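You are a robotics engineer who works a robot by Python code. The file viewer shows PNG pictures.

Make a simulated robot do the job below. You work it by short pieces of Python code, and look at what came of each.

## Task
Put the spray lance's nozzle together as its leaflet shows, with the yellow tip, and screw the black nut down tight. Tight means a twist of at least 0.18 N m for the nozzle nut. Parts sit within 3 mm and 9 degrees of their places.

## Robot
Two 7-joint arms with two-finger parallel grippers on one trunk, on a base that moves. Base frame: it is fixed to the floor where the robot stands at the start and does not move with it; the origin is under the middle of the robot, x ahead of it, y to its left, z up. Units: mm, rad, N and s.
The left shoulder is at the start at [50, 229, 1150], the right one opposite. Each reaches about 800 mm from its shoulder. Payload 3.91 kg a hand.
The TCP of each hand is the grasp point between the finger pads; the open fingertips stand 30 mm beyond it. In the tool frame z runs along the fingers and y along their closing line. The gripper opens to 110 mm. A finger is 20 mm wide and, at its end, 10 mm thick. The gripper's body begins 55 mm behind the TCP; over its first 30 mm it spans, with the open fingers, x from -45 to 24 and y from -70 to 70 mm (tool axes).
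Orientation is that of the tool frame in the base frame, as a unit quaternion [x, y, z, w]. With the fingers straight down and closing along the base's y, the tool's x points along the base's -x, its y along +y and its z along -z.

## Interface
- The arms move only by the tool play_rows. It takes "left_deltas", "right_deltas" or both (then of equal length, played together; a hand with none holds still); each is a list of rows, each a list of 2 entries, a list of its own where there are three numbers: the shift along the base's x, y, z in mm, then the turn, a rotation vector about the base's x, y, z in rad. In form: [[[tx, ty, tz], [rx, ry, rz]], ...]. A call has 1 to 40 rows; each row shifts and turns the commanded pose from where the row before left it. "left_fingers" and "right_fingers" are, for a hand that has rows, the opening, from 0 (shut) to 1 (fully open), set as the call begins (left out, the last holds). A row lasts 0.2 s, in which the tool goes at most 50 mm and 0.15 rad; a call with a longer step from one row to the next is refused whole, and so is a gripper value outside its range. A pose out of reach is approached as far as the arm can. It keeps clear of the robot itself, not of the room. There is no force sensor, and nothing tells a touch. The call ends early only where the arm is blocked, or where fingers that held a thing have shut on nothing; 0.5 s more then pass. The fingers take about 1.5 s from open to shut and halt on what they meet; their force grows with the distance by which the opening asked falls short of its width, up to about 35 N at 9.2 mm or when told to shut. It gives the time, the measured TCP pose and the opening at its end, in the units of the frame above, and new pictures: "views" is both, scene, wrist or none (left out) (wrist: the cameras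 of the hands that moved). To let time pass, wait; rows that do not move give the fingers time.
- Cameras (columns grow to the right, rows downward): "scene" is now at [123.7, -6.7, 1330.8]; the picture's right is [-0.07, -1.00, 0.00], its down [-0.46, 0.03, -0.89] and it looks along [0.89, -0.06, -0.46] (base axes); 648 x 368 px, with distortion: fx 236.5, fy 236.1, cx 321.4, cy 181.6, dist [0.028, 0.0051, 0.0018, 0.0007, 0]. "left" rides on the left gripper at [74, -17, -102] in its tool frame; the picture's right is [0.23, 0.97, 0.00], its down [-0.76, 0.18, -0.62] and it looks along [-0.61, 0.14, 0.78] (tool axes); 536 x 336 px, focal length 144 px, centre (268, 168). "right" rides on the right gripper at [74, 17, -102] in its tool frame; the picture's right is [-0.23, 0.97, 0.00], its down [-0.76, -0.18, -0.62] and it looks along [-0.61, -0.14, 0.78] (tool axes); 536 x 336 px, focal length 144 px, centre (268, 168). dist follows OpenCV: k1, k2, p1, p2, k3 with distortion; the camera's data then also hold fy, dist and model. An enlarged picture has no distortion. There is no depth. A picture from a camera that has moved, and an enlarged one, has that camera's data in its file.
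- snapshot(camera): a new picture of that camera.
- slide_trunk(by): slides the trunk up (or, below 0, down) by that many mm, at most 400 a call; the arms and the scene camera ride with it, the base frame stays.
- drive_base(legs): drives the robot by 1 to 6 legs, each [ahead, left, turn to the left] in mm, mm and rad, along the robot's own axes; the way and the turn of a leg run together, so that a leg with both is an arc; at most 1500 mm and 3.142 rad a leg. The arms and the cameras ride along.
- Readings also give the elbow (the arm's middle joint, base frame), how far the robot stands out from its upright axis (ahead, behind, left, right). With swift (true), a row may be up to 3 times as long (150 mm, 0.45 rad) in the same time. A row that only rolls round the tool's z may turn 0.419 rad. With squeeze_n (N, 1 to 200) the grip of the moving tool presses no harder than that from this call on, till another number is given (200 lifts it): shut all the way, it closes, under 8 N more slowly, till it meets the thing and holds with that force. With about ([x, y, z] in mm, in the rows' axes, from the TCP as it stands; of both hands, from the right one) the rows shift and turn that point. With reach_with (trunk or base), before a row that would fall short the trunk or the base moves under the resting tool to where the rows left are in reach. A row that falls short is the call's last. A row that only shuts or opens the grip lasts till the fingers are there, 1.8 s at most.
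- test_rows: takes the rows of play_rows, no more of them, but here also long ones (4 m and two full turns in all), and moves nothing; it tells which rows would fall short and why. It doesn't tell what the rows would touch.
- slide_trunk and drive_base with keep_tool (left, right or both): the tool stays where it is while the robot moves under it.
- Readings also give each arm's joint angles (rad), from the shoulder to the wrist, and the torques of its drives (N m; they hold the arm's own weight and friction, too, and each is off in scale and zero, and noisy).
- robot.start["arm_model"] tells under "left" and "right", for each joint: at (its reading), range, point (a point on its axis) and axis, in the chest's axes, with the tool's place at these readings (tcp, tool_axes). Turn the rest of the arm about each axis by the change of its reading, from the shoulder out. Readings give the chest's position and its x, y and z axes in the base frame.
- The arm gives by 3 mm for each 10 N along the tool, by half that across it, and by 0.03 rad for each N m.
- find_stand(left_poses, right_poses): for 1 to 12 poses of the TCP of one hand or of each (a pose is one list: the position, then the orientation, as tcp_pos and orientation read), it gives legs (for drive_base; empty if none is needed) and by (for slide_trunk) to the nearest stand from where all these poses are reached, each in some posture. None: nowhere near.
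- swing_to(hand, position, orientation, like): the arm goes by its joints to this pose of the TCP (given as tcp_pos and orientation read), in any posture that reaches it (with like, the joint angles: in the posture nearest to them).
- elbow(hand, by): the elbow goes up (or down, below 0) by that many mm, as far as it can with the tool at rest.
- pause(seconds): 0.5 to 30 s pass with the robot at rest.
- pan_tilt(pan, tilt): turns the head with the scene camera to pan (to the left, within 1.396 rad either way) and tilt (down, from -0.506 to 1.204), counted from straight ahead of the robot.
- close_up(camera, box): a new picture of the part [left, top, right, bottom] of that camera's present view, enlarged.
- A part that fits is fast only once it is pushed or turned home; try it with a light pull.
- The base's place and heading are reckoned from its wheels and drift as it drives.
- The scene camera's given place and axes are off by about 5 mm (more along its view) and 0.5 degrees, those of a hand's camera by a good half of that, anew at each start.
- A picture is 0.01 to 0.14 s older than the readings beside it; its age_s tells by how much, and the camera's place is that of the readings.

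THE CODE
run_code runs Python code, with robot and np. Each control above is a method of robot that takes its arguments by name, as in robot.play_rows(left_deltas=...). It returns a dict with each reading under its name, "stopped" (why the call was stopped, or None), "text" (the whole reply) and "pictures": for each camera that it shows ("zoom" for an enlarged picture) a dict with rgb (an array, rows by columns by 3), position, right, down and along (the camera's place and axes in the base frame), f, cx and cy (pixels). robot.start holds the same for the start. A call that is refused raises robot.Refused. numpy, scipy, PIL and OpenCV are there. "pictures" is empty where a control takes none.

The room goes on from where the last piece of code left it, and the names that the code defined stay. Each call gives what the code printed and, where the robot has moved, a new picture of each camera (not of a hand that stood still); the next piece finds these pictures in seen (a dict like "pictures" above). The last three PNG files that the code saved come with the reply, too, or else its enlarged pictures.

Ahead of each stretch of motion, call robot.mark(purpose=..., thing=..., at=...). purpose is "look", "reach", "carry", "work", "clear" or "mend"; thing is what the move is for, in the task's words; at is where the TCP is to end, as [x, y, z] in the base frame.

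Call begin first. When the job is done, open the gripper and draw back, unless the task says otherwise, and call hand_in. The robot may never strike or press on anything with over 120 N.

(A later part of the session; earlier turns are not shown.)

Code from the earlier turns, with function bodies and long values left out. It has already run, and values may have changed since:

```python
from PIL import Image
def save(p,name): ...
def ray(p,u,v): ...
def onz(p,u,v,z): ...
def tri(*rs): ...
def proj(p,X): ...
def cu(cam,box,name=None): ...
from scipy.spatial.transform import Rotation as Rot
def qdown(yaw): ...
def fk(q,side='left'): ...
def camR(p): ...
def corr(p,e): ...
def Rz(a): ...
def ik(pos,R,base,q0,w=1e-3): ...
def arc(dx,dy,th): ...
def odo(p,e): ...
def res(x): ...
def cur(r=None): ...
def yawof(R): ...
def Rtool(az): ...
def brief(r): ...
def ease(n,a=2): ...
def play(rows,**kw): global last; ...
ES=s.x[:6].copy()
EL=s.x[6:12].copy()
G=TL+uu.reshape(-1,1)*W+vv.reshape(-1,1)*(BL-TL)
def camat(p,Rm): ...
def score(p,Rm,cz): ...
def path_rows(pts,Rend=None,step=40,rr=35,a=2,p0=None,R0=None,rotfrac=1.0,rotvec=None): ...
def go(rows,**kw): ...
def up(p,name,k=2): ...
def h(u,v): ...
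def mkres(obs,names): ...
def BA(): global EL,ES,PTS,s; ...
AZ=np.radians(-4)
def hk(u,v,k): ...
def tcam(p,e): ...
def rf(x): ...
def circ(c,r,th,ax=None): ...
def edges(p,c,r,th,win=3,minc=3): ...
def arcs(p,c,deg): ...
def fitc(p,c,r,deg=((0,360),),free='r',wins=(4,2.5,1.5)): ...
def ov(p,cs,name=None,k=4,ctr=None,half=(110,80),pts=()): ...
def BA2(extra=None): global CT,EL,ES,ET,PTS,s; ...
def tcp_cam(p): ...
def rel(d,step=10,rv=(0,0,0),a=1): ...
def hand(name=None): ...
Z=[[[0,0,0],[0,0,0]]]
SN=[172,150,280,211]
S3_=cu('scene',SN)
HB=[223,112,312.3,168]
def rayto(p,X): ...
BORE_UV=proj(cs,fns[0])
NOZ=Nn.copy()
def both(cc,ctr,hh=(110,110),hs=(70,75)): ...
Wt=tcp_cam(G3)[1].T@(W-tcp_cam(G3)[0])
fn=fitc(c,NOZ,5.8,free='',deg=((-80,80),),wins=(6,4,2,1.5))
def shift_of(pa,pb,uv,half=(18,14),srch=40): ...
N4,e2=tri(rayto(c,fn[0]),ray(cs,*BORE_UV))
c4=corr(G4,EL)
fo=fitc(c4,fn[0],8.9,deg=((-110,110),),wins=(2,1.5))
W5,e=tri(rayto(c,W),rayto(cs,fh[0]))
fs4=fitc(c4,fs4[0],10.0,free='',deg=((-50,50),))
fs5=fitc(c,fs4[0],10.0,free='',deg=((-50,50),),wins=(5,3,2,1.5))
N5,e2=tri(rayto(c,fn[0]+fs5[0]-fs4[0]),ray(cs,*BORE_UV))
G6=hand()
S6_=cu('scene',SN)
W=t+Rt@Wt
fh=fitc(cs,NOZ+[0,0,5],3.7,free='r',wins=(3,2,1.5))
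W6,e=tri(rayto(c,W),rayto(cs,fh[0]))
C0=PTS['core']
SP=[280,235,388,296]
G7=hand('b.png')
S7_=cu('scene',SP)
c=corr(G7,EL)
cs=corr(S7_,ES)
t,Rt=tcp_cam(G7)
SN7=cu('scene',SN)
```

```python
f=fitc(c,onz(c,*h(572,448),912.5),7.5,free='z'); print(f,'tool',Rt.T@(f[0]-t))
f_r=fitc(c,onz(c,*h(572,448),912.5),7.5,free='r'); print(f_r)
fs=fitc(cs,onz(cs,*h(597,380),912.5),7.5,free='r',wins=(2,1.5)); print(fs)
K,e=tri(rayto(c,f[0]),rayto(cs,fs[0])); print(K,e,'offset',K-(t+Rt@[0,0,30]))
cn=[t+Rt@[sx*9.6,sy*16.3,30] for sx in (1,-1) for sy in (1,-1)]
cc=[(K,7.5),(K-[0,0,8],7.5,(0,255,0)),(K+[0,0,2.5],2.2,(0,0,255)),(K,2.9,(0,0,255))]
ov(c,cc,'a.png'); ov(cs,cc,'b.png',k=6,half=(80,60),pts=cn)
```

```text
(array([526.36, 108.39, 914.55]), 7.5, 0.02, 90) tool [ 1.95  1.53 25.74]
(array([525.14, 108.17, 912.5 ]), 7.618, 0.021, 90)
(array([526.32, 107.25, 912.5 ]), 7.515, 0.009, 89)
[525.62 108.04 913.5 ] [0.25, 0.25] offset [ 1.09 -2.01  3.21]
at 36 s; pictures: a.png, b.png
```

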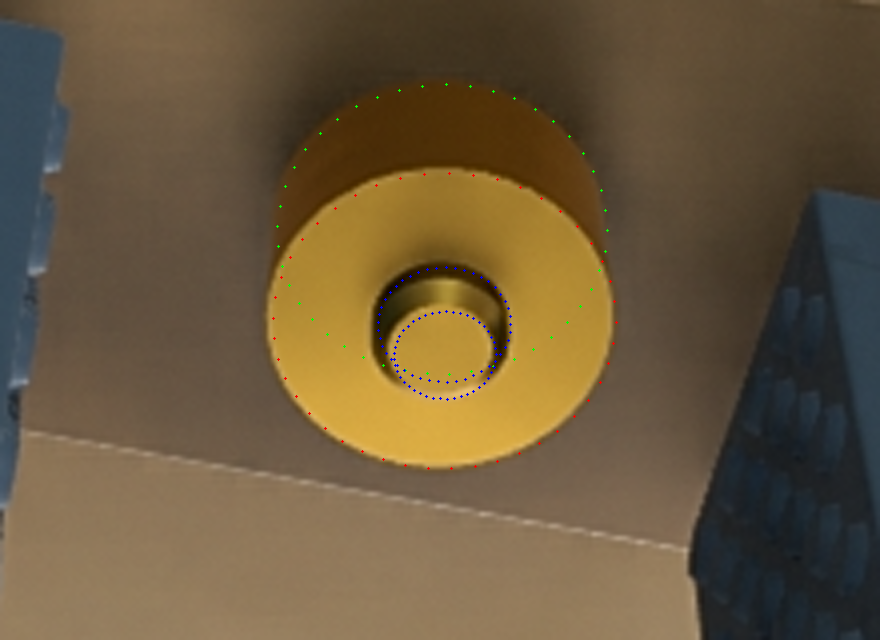

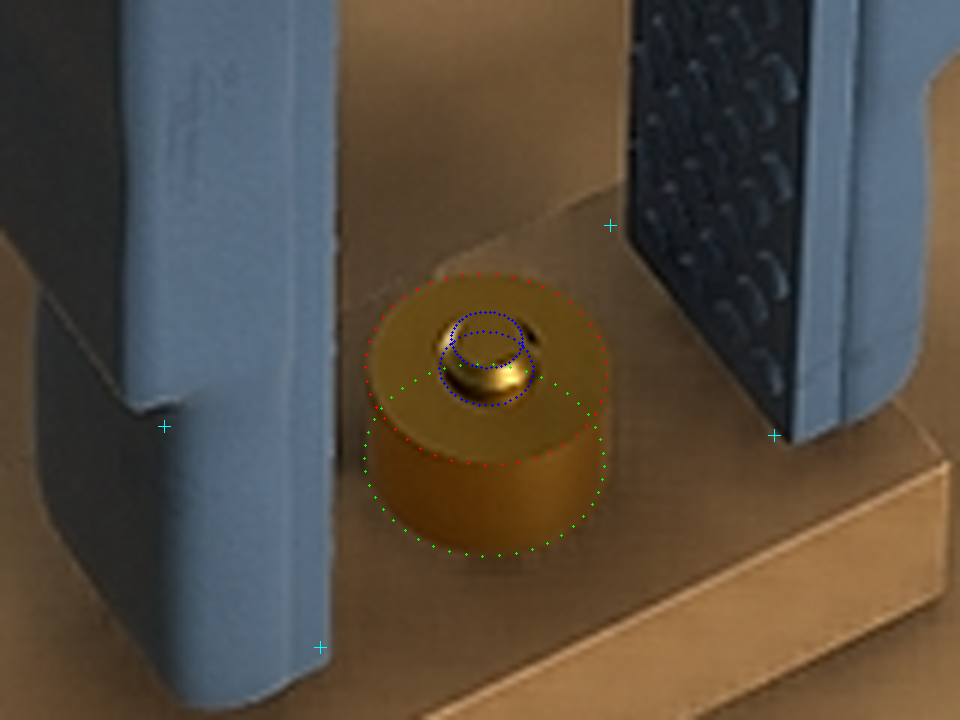

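```python
play(rel([1.7,-1.6,-2.1]))
play(Z,left_fingers=0,squeeze_n=12)
G8=hand(); c=corr(G8,EL); t,Rt=tcp_cam(G8)
f=fitc(c,t+Rt@[0,0,23.6],7.5,free='z',deg=((-60,60),(120,240)),wins=(6,4,2,1.5)); print(f,'in tool',Rt.T@(f[0]-t))
ov(c,[(f[0],f[1]),(f[0]-[0,0,8],f[1],(0,255,0))],'a.png')
```

```text
t 36.1 stopped None tcp [526.8 107.4 936.6] az -4.1 z-axis [0.0019, -0.0021, -1.0] w 31.4
  q [0.243, 1.848, -0.49, 2.267, -1.51, 1.218, 2.112] tau [4.41, 9.44, 4.36, -0.75, 0.01, -0.04, -0.05] elbow [673.6, 349.1, 1228.6] chest [144.1, 414.7, 1149.5]
   {"left joints allow a turn about the tool's z of": [5.061, -0.873]}
t 37.9 stopped None tcp [526.7 107.5 936.5] az -4.1 z-axis [0.0019, -0.0021, -1.0] w 14.1
  q [0.243, 1.848, -0.49, 2.267, -1.51, 1.218, 2.112] tau [4.6, 9.72, 4.49, -0.45, -0.03, 0.0, 0.05] elbow [673.6, 349.1, 1228.6] chest [144.0, 414.8, 1149.5]
   {"left joints allow a turn about the tool's z of": [5.061, -0.873]}
tcp by camera [527.72 108.14 937.51] z-axis [0.0003, -0.0015, -1.0]
(array([526.92, 108.29, 913.25]), 7.5, 0.013, 56) in tool [-0.82 -0.12 24.26]
at 38 s; pictures: scene, left, a.png
```

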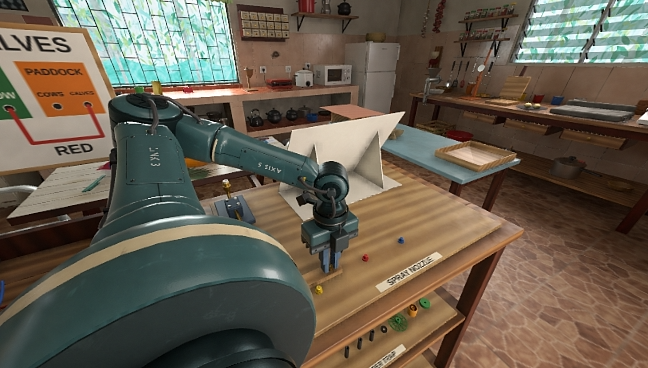

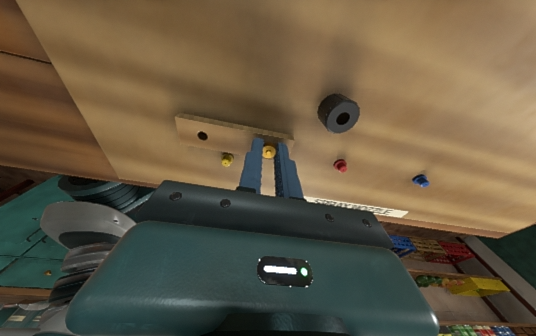

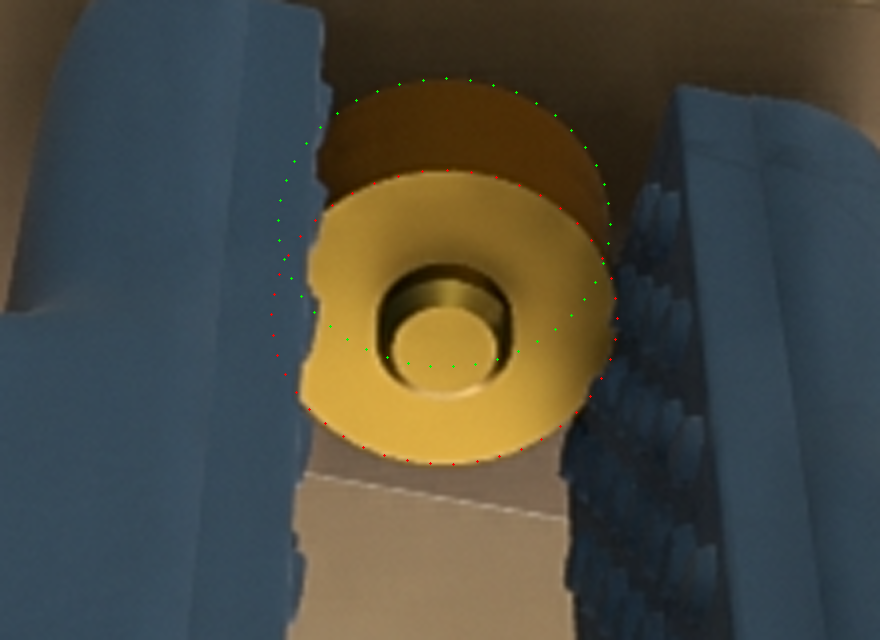

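```python
Kt=Rt.T@(f[0]-t)
def carry(t,Rt,end,Rend=None,zc=1062):
    rows=rel([0,0,16],8)[:-1]; z1=t+np.sum([r[0] for r in rows],0)
    return rows+path_rows([[t[0],t[1],1030],[700,190,zc-5],[end[0],end[1],zc],end],Rend or Rtool(AZ),p0=z1,R0=Rot.from_matrix(Rt),rr=50,step=38)
robot.mark(purpose='carry',thing='brass swirl core',at=[923,221,1018])
go(carry(t,Rt,[925,221.5,1034]))
G9=hand('b.png'); S9_=cu('scene',SN); up(S9_,'c.png')
```

```text
t 41.8 stopped None tcp [ 921.8  220.9 1034.3] az -4.1 z-axis [-0.0017, 0.0081, -1.0] w 14.1
  q [0.595, 1.892, -0.904, 0.846, -1.189, 1.545, 0.574] tau [1.88, 15.39, 3.84, -2.13, 0.08, -0.08, 0.08] elbow [669.8, 383.7, 1226.0] chest [144.1, 414.5, 1149.9]
   {"left joints allow a turn about the tool's z of": [3.491, -2.443]}
tcp by camera [ 922.46  221.04 1034.66] z-axis [-0.0011, 0.0038, -0.9999]
at 42 s; pictures: scene, left, b.png, c.png
```

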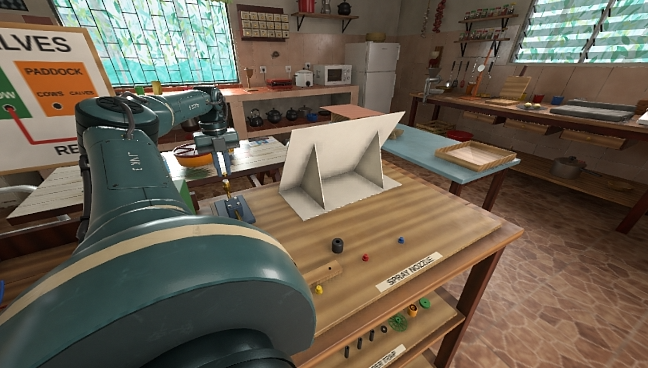

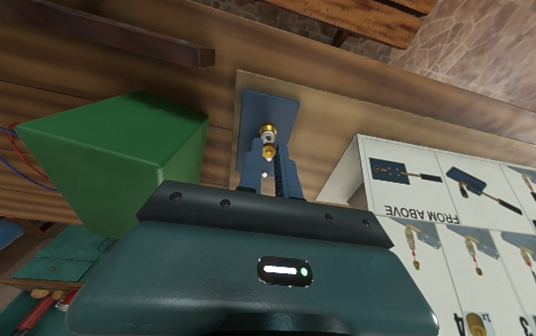

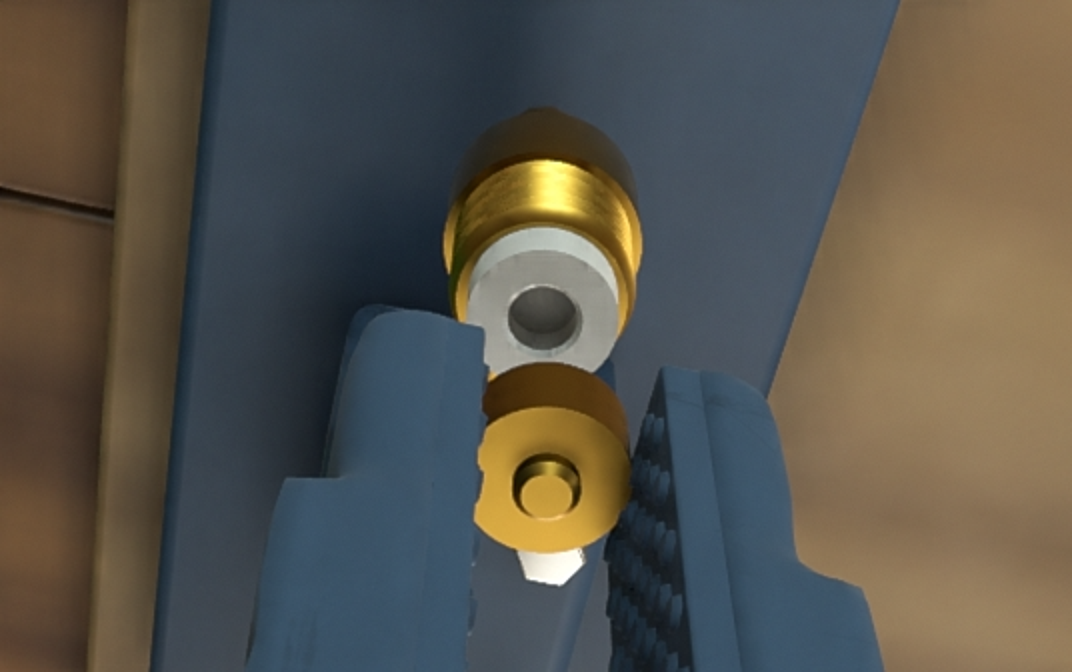

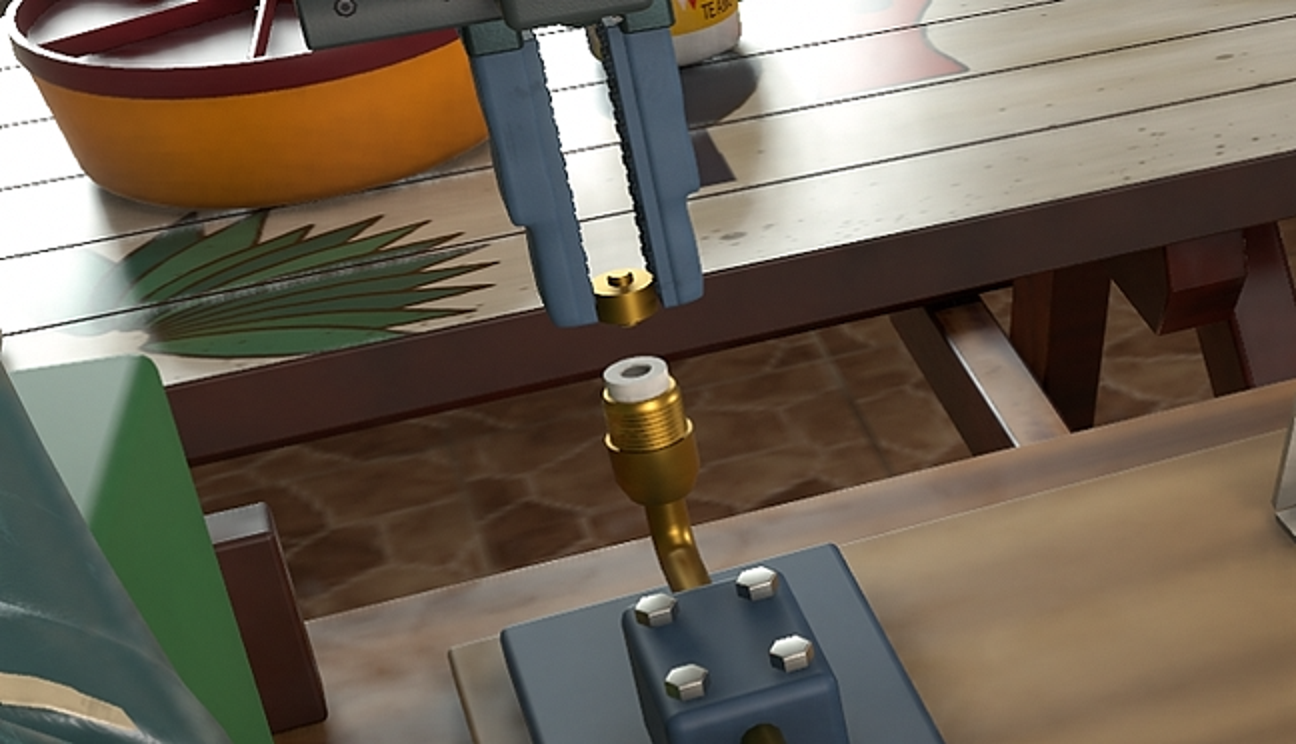

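```python
c=corr(G9,EL); cs=corr(S9_,ES); t,Rt=tcp_cam(G9); print(S9_['position'],S3_['position'])
fk=fitc(c,t+Rt@Kt,7.5,free='',deg=((-60,60),(120,240))); print('core hand',fk,Rt.T@(fk[0]-t))
fkb=fitc(c,fk[0]-[0,0,8],7.5,free='',deg=((-50,50),),wins=(2,1.5)); print('core bottom hand',fkb)
fks=fitc(cs,onz(cs,*h(623,282),fk[0][2]),7.5,free='',deg=((-65,65),(115,245)),wins=(2,1.5)); print('core scene',fks)
K,e=tri(rayto(c,fk[0]),rayto(cs,fks[0])); print(K,e)
fw=fitc(c,onz(c,*h(544,318),985.7),7.5,free='r',deg=((-80,80),(-125,-80),(80,125)),wins=(3,2,1.5)); print('collar hand',fw)
fws=fitc(cs,onz(cs,*h(636,371),985.7),3.7,free='r',wins=(2,1.5)); print('collar scene',fws)
fws2=fitc(cs,fws[0],7.5,free='',deg=((100,260),),wins=(2,1.5)); print('collar scene',fws2)
W,e=tri(rayto(c,fw[0]),rayto(cs,fws[0])); print(W,e,'offset',W-K)
both([(W,7.5),(W,3.7),(K,7.5,(0,255,0)),(K-[0,0,8],7.5,(0,255,0)),(K-[0,0,12],2.3,(0,255,255))],K-[0,0,15])
```

```text
[ 220.8  332.  1328.7] [ 220.9  332.2 1329.9]
core hand (array([ 921.7 ,  221.31, 1010.4 ]), 7.5, 0.026, 57) [-0.75 -0.12 24.26]
core bottom hand (array([ 921.61,  221.29, 1002.4 ]), 7.5, 0.023, 25)
core scene (array([ 923.72,  219.65, 1010.4 ]), 7.5, 0.178, 59)
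[ 922.01  220.65 1011.11] [0.72, 0.72]
collar hand (array([924.32, 222.22, 985.7 ]), 7.458, 0.026, 54)
collar scene (array([922.71, 220.81, 985.7 ]), 3.374, 0.146, 90)
collar scene (array([923.53, 220.87, 985.7 ]), 7.5, 0.013, 40)
[923.88 221.4  985.07] [0.77, 0.77] offset [  1.87   0.75 -26.04]
at 42 s; pictures: a.png
```

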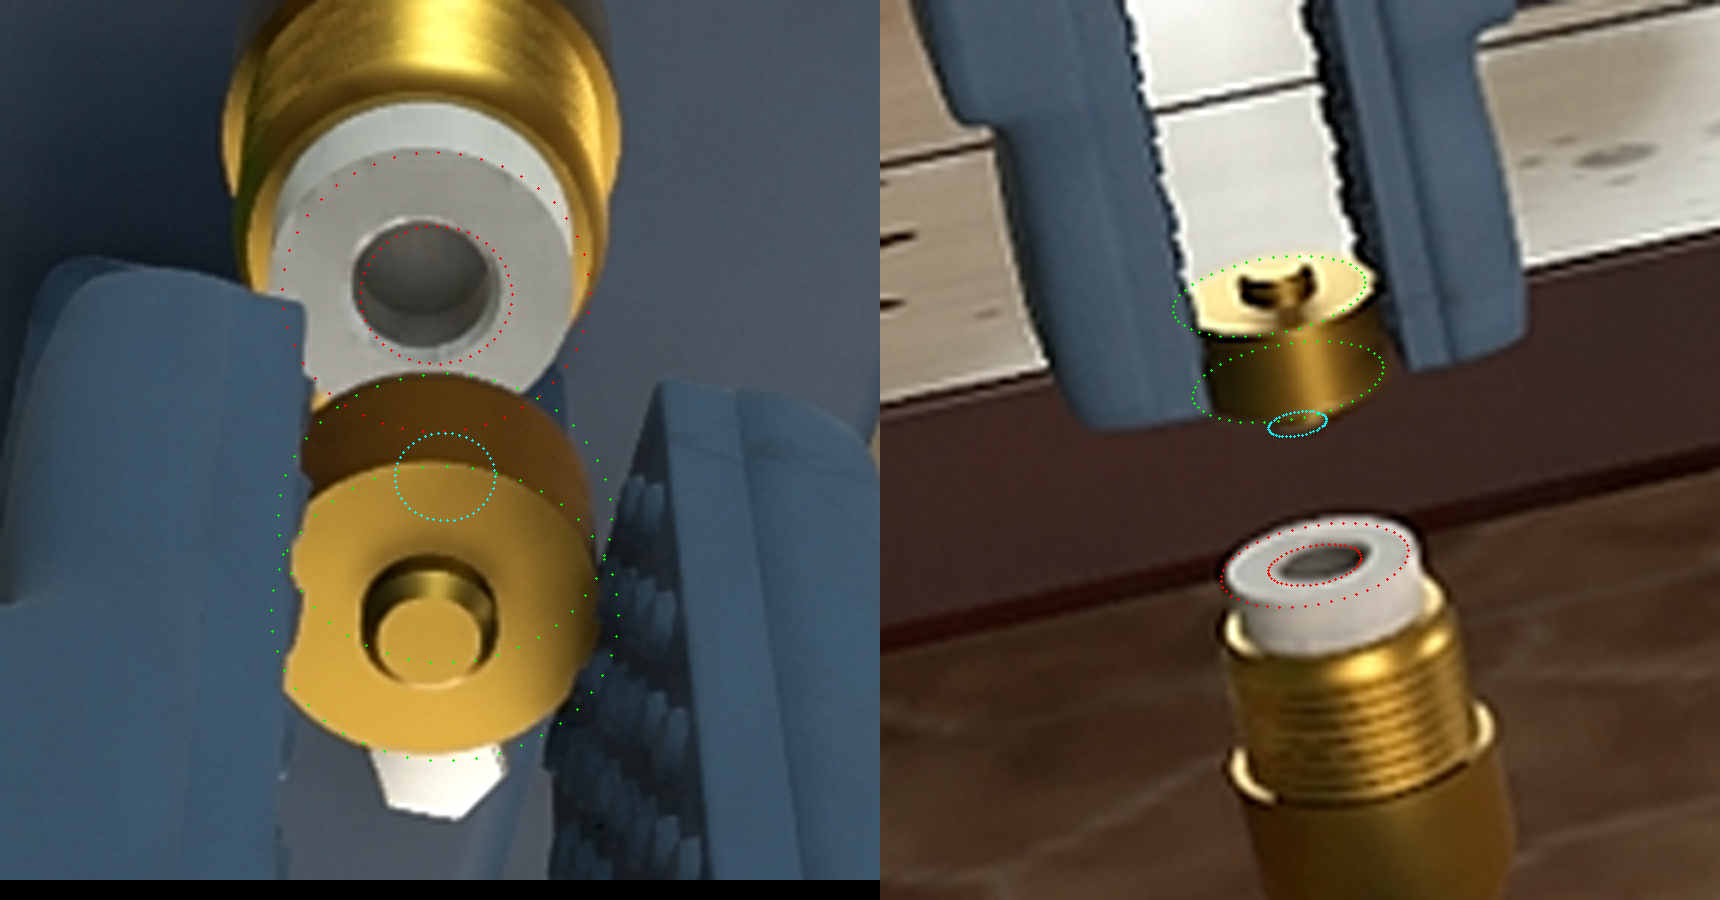

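```python
Kt=Rt.T@(fk[0]-t); Wn=np.array([923.7,220.9,985.5]); dH=fw[0]-W
play(rel([2.0,0.8,-12],5))
G10=hand(); S10=cu('scene',SN); c=corr(G10,EL); cs=corr(S10,ES); t,Rt=tcp_cam(G10)
fk=fitc(c,t+Rt@Kt,7.5,free='',deg=((-60,60),(120,240))); print('core hand',fk,Rt.T@(fk[0]-t))
fks=fitc(cs,Wn+[0,0,13.8],7.5,free='',deg=((-65,65),(115,245)),wins=(3,2,1.5)); print('core scene',fks)
K,e=tri(rayto(c,fk[0]),rayto(cs,fks[0])); print(K,e)
fw=fitc(c,Wn+[0,0.5,0],7.5,free='',deg=((-55,55),),wins=(4,3,2,1.5)); print('collar hand',fw)
fws=fitc(cs,Wn-[0,0,5],7.5,free='',deg=((-70,70),),wins=(2,1.5)); print('collar foot scene',fws)
W,e=tri(rayto(c,fw[0]),rayto(cs,fws[0]+[0,0,5])); print(W,e,'offset',W-K)
def both2(ch,csn,ctr,hh=(110,110),hs=(70,75)):
    a=ov(c,ch,None,half=hh,ctr=proj(c,ctr)); b=ov(cs,csn,None,k=6,half=hs,ctr=proj(cs,ctr)); H_=max(a.shape[0],b.shape[0])
    Image.fromarray(np.concatenate([np.pad(i,((0,H_-i.shape[0]),(0,0),(0,0))) for i in (a,b)],1)).save('a.png')
GR=(0,255,0)
both2([(fw[0],7.5),(fw[0]-[0,0,5],7.5),(fk[0],7.5,GR),(fk[0]-[0,0,8],7.5,GR)],[(fws[0],7.5),(fws[0]+[0,0,5],7.5),(fks[0],7.5,GR),(fks[0]-[0,0,8],7.5,GR)],K-[0,0,12])
```

```text
t 42.8 stopped None tcp [ 927.9  221.5 1022. ] az -4.1 z-axis [-0.0017, 0.0081, -1.0] w 14.1
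  q [0.593, 1.866, -0.922, 0.813, -1.189, 1.527, 0.555] tau [2.04, 14.6, 3.59, -2.43, -0.06, -0.05, 0.02] elbow [671.0, 382.1, 1222.3] chest [144.3, 414.5, 1149.9]
   {"left joints allow a turn about the tool's z of": [3.491, -2.443]}
tcp by camera [ 928.48  220.96 1023.84] z-axis [-0.0012, 0.0047, -1.0]
core hand (array([927.68, 221.24, 999.59]), 7.5, 0.045, 57) [-0.77 -0.11 24.26]
core scene (array([924.78, 220.98, 999.3 ]), 7.5, 0.015, 64)
[926.84 220.89 998.3 ] [0.24, 0.24]
collar hand (array([924.42, 220.84, 985.5 ]), 7.5, 0.04, 24)
collar foot scene (array([923.74, 221.27, 980.5 ]), 7.5, 0.004, 28)
[924.3  221.   985.24] [0.18, 0.18] offset [ -2.54   0.11 -13.06]
at 43 s; pictures: scene, left, a.png
```

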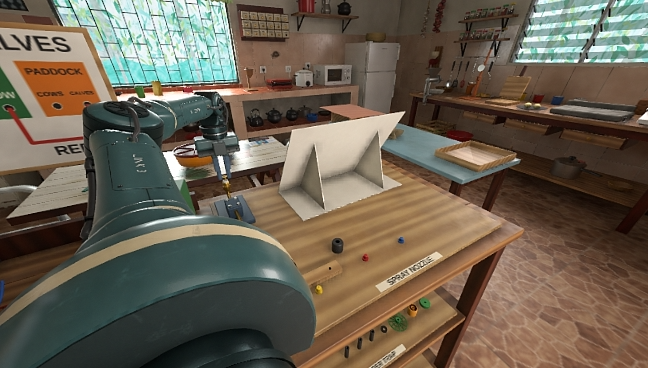

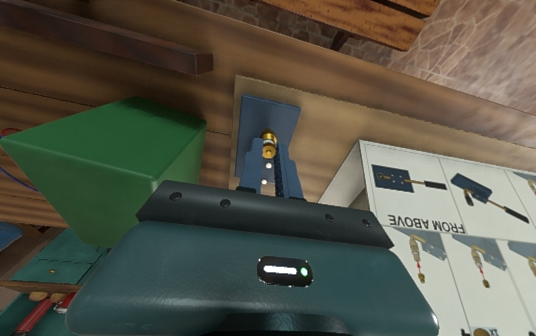

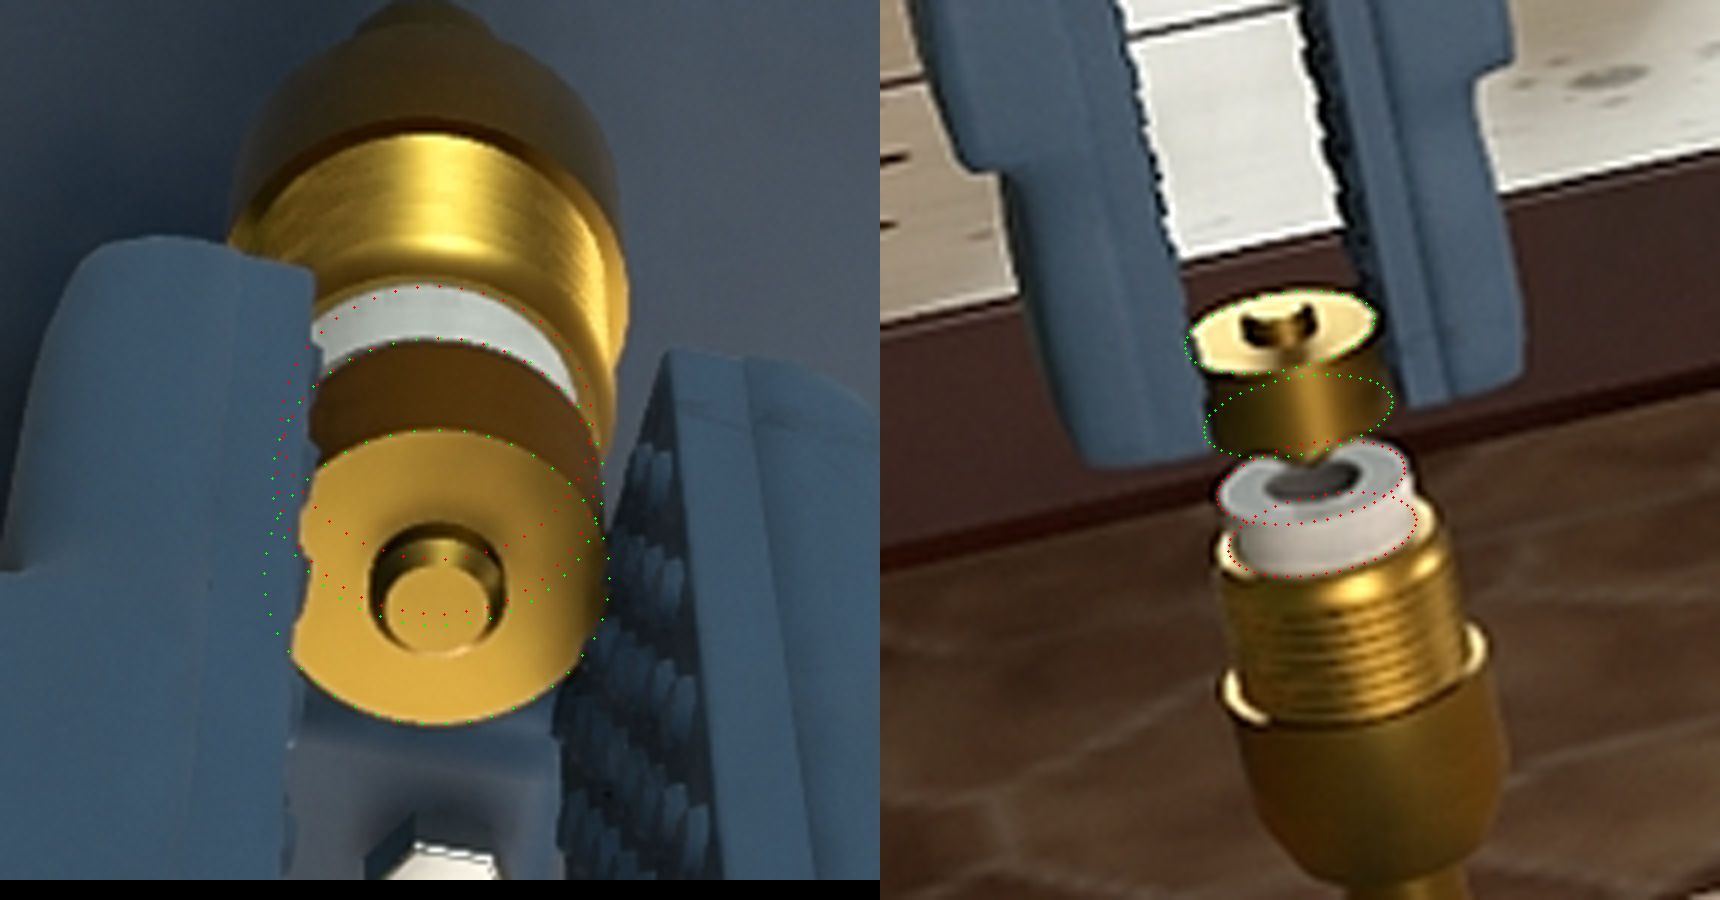

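```python
play(rel([-2.6,0.1,0],5))
def meas_core(hgt):
    global c,cs,t,Rt,fk,fks,fw,fws,K,W,G,S
    G=hand(); S=cu('scene',SN); c=corr(G,EL); cs=corr(S,ES); t,Rt=tcp_cam(G)
    fk=fitc(c,t+Rt@Kt,7.5,free='',deg=((-60,60),(120,240))); print('core hand',fk,Rt.T@(fk[0]-t))
    fks=fitc(cs,Wn+[0,0,hgt],7.5,free='',deg=((-65,65),(115,245)),wins=(3,2,1.5)); print('core scene',fks)
    K,e=tri(rayto(c,fk[0]),rayto(cs,fks[0])); print(K,e)
    fw=fitc(c,Wn+[0,0.3,-5],7.5,free='',deg=((-50,50),),wins=(5,3,2,1.5)); print('collar foot hand',fw)
    fws=fitc(cs,Wn-[0,0,5],7.5,free='',deg=((-70,70),),wins=(2,1.5)); print('collar foot scene',fws)
    W,e=tri(rayto(c,fw[0]),rayto(cs,fws[0])); W=W+[0,0,5]; print(W,e,'offset',W-K)
    both2([(fw[0],7.5),(fw[0]+[0,0,5],7.5),(fk[0],7.5,GR),(fk[0]-[0,0,8],7.5,GR)],[(fws[0],7.5),(fws[0]+[0,0,5],7.5),(fks[0],7.5,GR),(fks[0]-[0,0,8],7.5,GR)],K-[0,0,12])
meas_core(13)
```

```text
t 43.5 stopped None tcp [ 924.6  222.  1020.9] az -4.1 z-axis [0.0002, 0.006, -1.0] w 14.1
  q [0.607, 1.88, -0.946, 0.843, -1.176, 1.515, 0.567] tau [1.81, 15.2, 3.51, -2.08, 0.01, -0.09, 0.06] elbow [671.4, 385.2, 1220.9] chest [144.2, 414.5, 1149.9]
   {"left joints allow a turn about the tool's z of": [3.491, -2.443]}
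tcp by camera [ 925.98  220.64 1022.66] z-axis [-0.0012, 0.0037, -1.0]
core hand (array([925.18, 220.9 , 998.4 ]), 7.5, 0.021, 57) [-0.77 -0.11 24.26]
core scene (array([923.36, 220.93, 998.5 ]), 7.5, 0.053, 66)
[924.8  220.77 997.81] [0.07, 0.07]
collar foot hand (array([924.83, 221.11, 980.5 ]), 7.5, 0.018, 25)
collar foot scene (array([923.31, 221.11, 980.5 ]), 7.5, 0.038, 27)
[924.49 220.99 984.9 ] [0.07, 0.07] offset [ -0.31   0.22 -12.9 ]
at 43 s; pictures: scene, a.png
```

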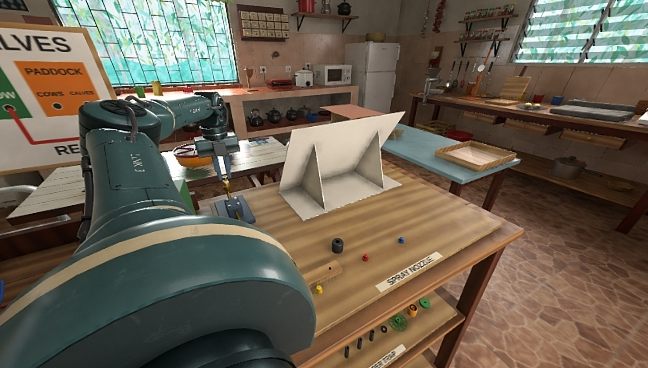

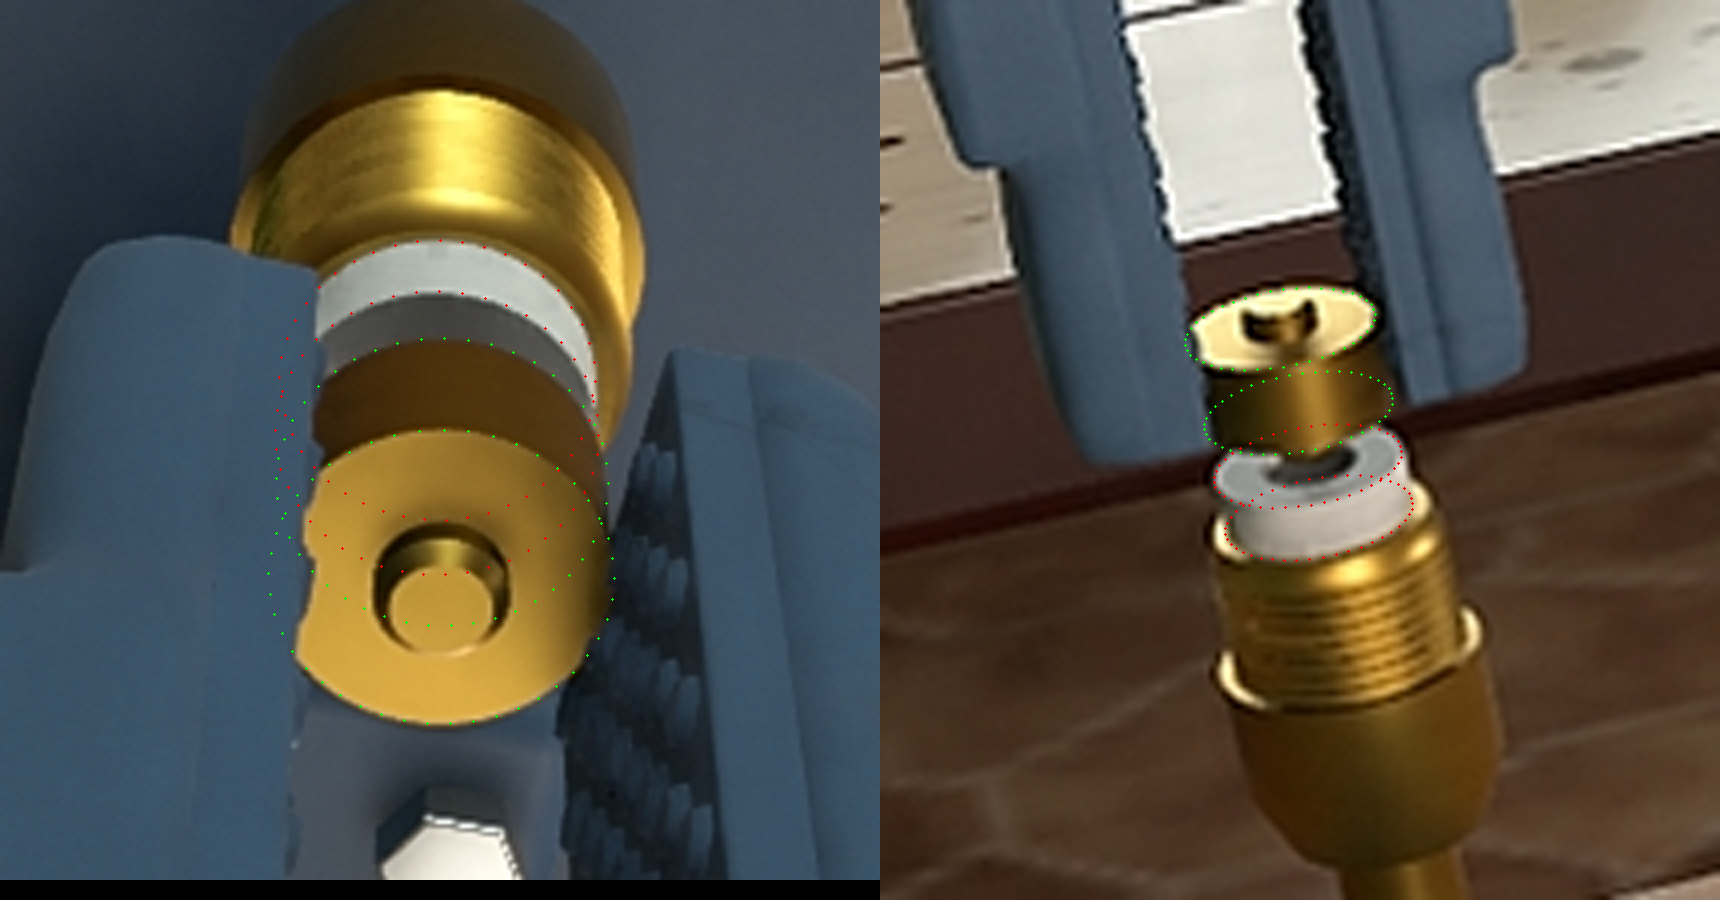

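```python
robot.mark(purpose='work',thing='brass swirl core',at=[924,221,1016])
play([[[-0.4,0.3,-1.0],[0,0,0]]]+rel([0,0,-5.2],2.5))
meas_core(8)
```

```text
t 44.6 stopped None tcp [ 924.2  221.3 1017.4] az -4.1 z-axis [0.0002, 0.006, -1.0] w 14.1
  q [0.611, 1.876, -0.96, 0.846, -1.171, 1.504, 0.567] tau [0.78, 13.55, 4.06, -2.32, -0.02, 0.04, -0.05] elbow [673.6, 384.5, 1218.1] chest [144.0, 414.6, 1149.9]
   {"left joints allow a turn about the tool's z of": [3.491, -2.443]}
tcp by camera [ 925.46  220.46 1017.93] z-axis [-0.0021, 0.0028, -1.0001]
core hand (array([924.64, 220.7 , 993.67]), 7.5, 0.032, 57) [-0.78 -0.11 24.26]
core scene (array([924.1, 220.6, 993.5]), 7.5, 0.013, 66)
[924.42 220.61 993.34] [0.06, 0.06]
collar foot hand (array([924.53, 221.31, 980.5 ]), 7.5, 0.01, 24)
collar foot scene (array([923.96, 221.34, 980.5 ]), 7.5, 0.034, 29)
[924.4  221.28 985.28] [0.01, 0.01] offset [-0.02  0.67 -8.06]
at 45 s; pictures: scene, left, a.png
```

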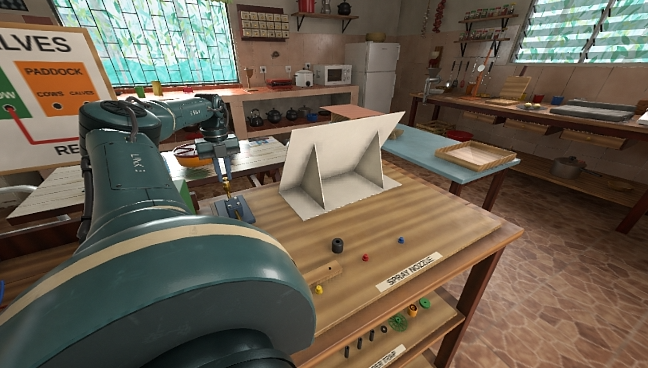

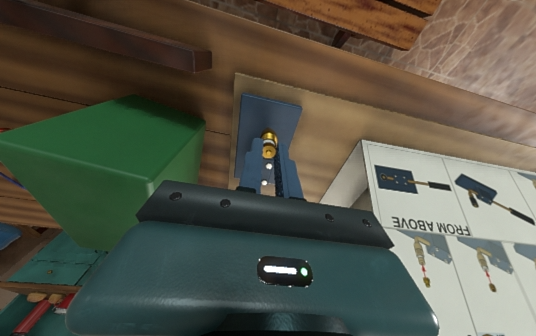

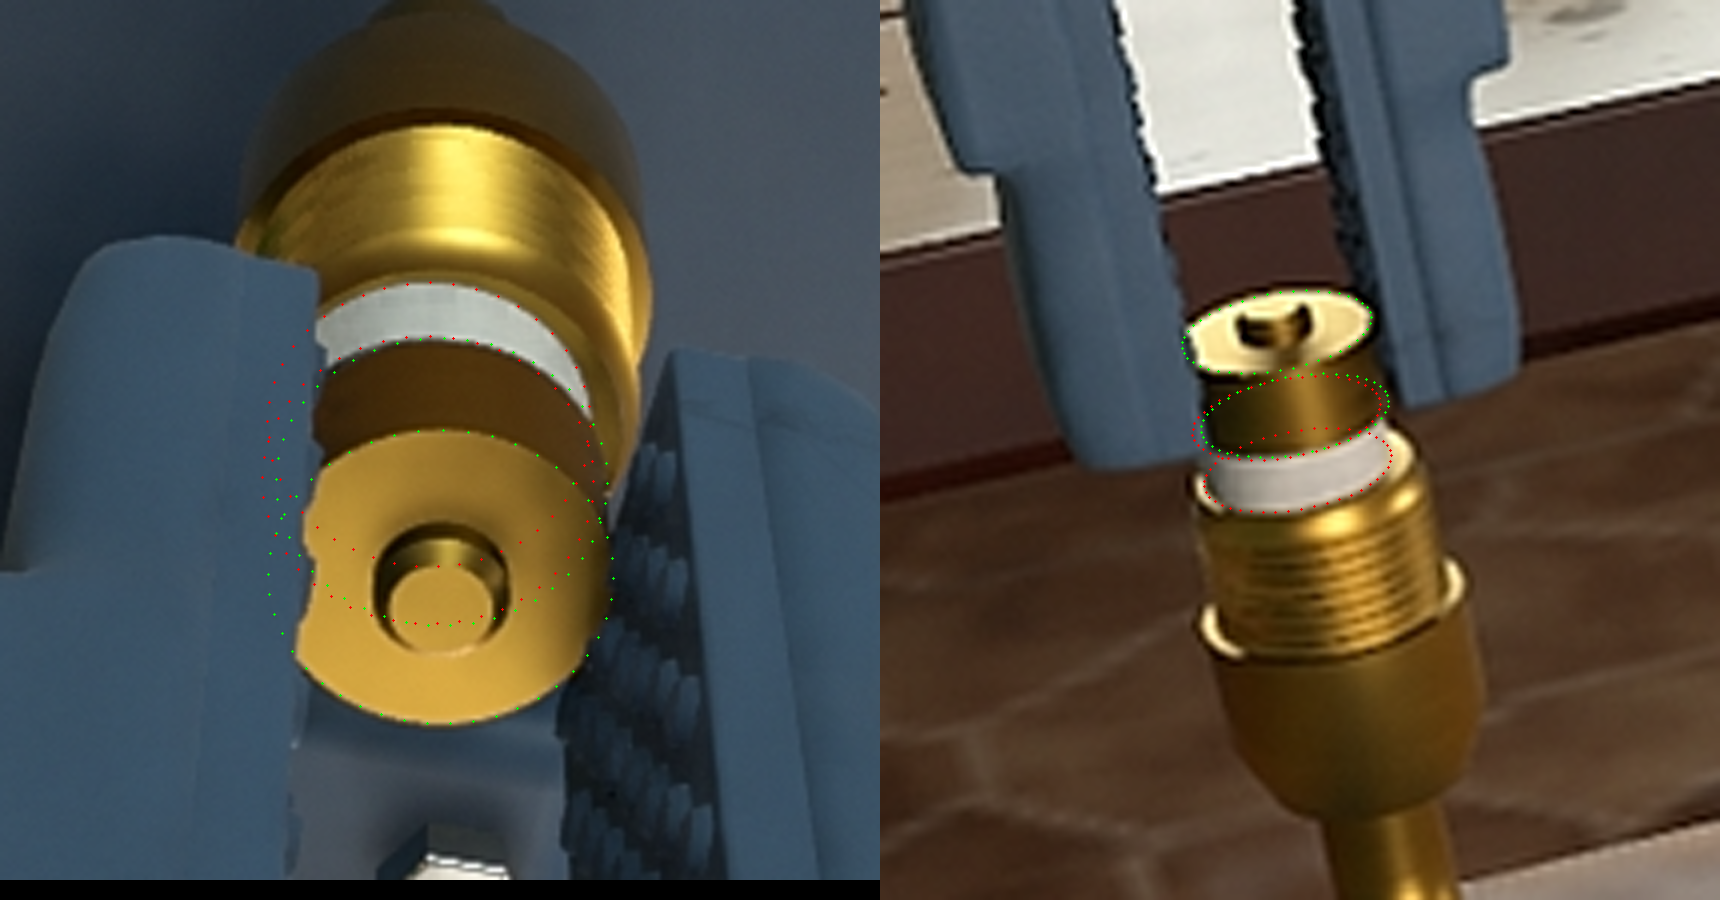

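```python
robot.mark(purpose='clear',thing='brass swirl core',at=[924,221,1050])
play([[[-0.4,0.6,1.0],[0,0,0]]])
play(Z,left_fingers=27/110)
robot.mark(purpose='reach',thing='yellow tip',at=[499,155,928])
GC=cu('left',HB); SC=cu('scene',SN); t,Rt=tcp_cam(GC); Y0=PTS['yellow']
go(path_rows([[t[0],t[1],1065],[700,195,1060],[Y0[0],Y0[1]-1,1020],[Y0[0],Y0[1]-1,938]],Rtool(AZ),p0=t,R0=Rot.from_matrix(Rt),rr=40,step=38,a=3)+Z)
G11=hand('b.png'); S11=cu('scene',[275,250,383,311]); c=corr(G11,EL); cs=corr(S11,ES); t,Rt=tcp_cam(G11); up(S11,'c.png'); up(GC,'a.png')
```

```text
t 45.2 stopped None tcp [ 922.8  222.5 1017. ] az -4.1 z-axis [0.0002, 0.006, -1.0] w 14.1
  q [0.618, 1.885, -0.974, 0.857, -1.164, 1.499, 0.569] tau [1.59, 14.94, 3.35, -2.19, 0.01, 0.03, 0.06] elbow [673.7, 388.4, 1222.8] chest [144.2, 414.6, 1149.9]
   {"left joints allow a turn about the tool's z of": [3.491, -2.443]}
t 45.7 stopped None tcp [ 922.9  222.7 1017.1] az -4.1 z-axis [0.0002, 0.006, -1.0] w 27.0
  q [0.618, 1.885, -0.974, 0.857, -1.164, 1.499, 0.569] tau [0.82, 14.29, 4.01, -2.56, -0.03, -0.01, 0.03] elbow [673.7, 388.4, 1222.8] chest [144.2, 414.6, 1149.9]
   {"left joints allow a turn about the tool's z of": [3.491, -2.443]}
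t 49.8 stopped None tcp [496.4 154.8 935.2] az -4.0 z-axis [-0.0039, 0.0021, -1.0] w 27.0
  q [0.335, 1.955, -0.637, 2.464, -1.543, 1.119, 2.232] tau [3.82, 9.21, 3.98, -0.04, 0.02, -0.01, 0.0] elbow [664.2, 369.3, 1254.2] chest [143.6, 414.1, 1149.8]
   {"left joints allow a turn about the tool's z of": [5.236, -0.698]}
tcp by camera [498.56 154.7  936.1 ] z-axis [-0.0025, 0.0009, -1.0]
at 50 s; pictures: scene, left, b.png, c.png, a.png
```

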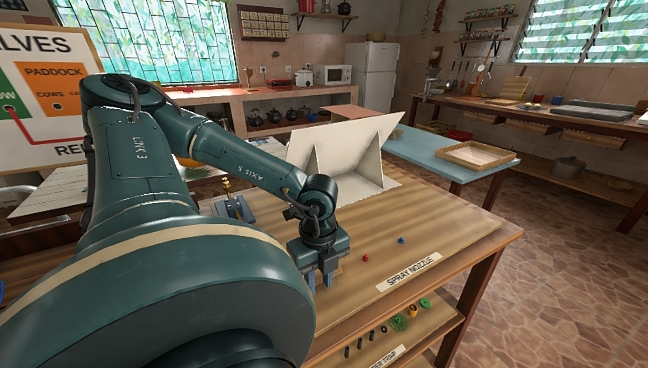

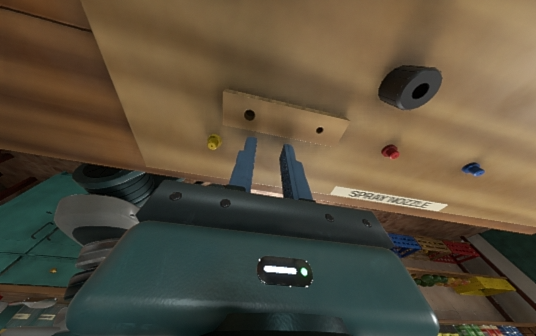

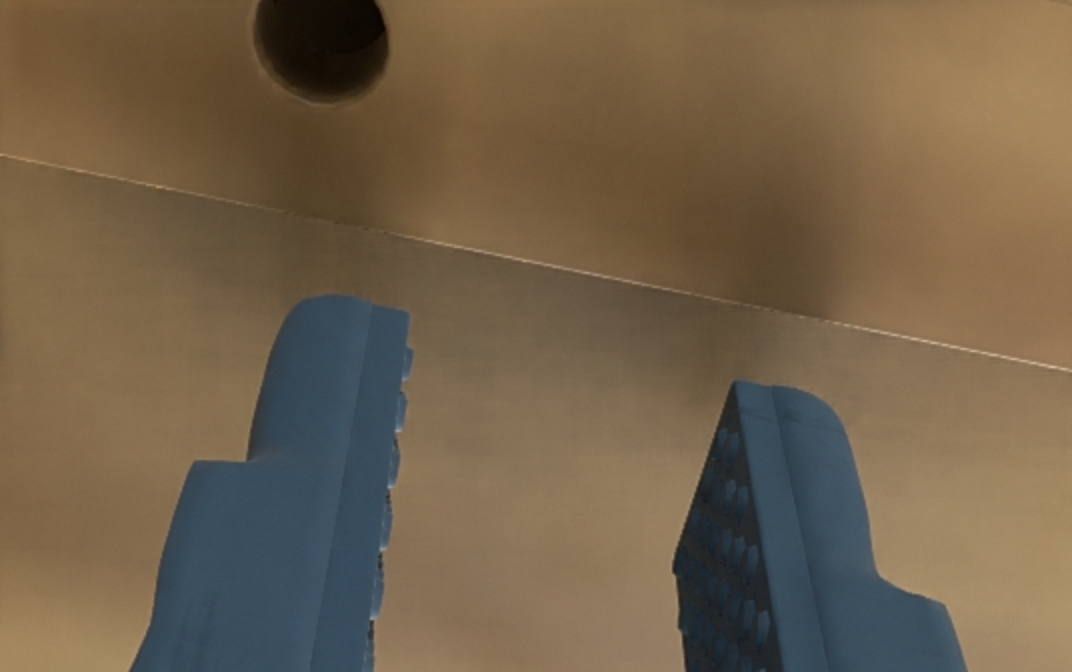

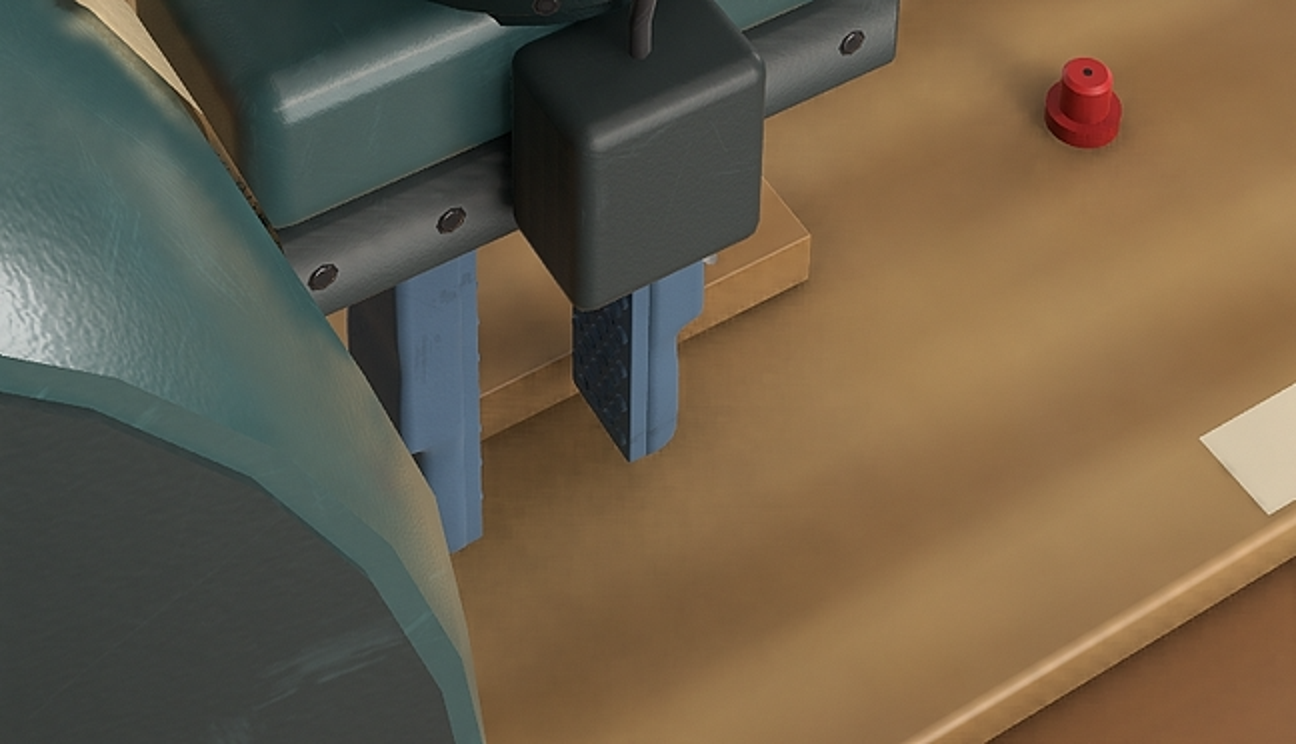

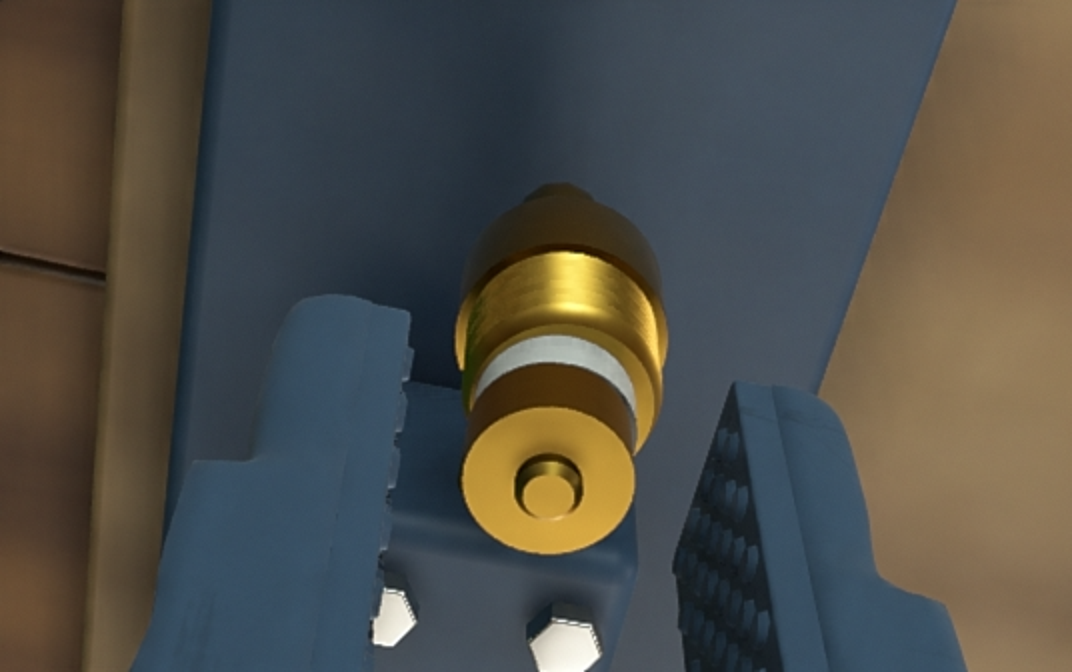

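```python
Yp=cu('left',[170,112,259.3,168]); up(Yp,'a.png'); cy_=corr(Yp,EL)
SNx=cu('scene',SN); up(SNx,'b.png')
Np=cu('left',[365,60,454.3,116]); up(Np,'c.png')
```

```text
at 50 s; pictures: a.png, b.png, c.png
```

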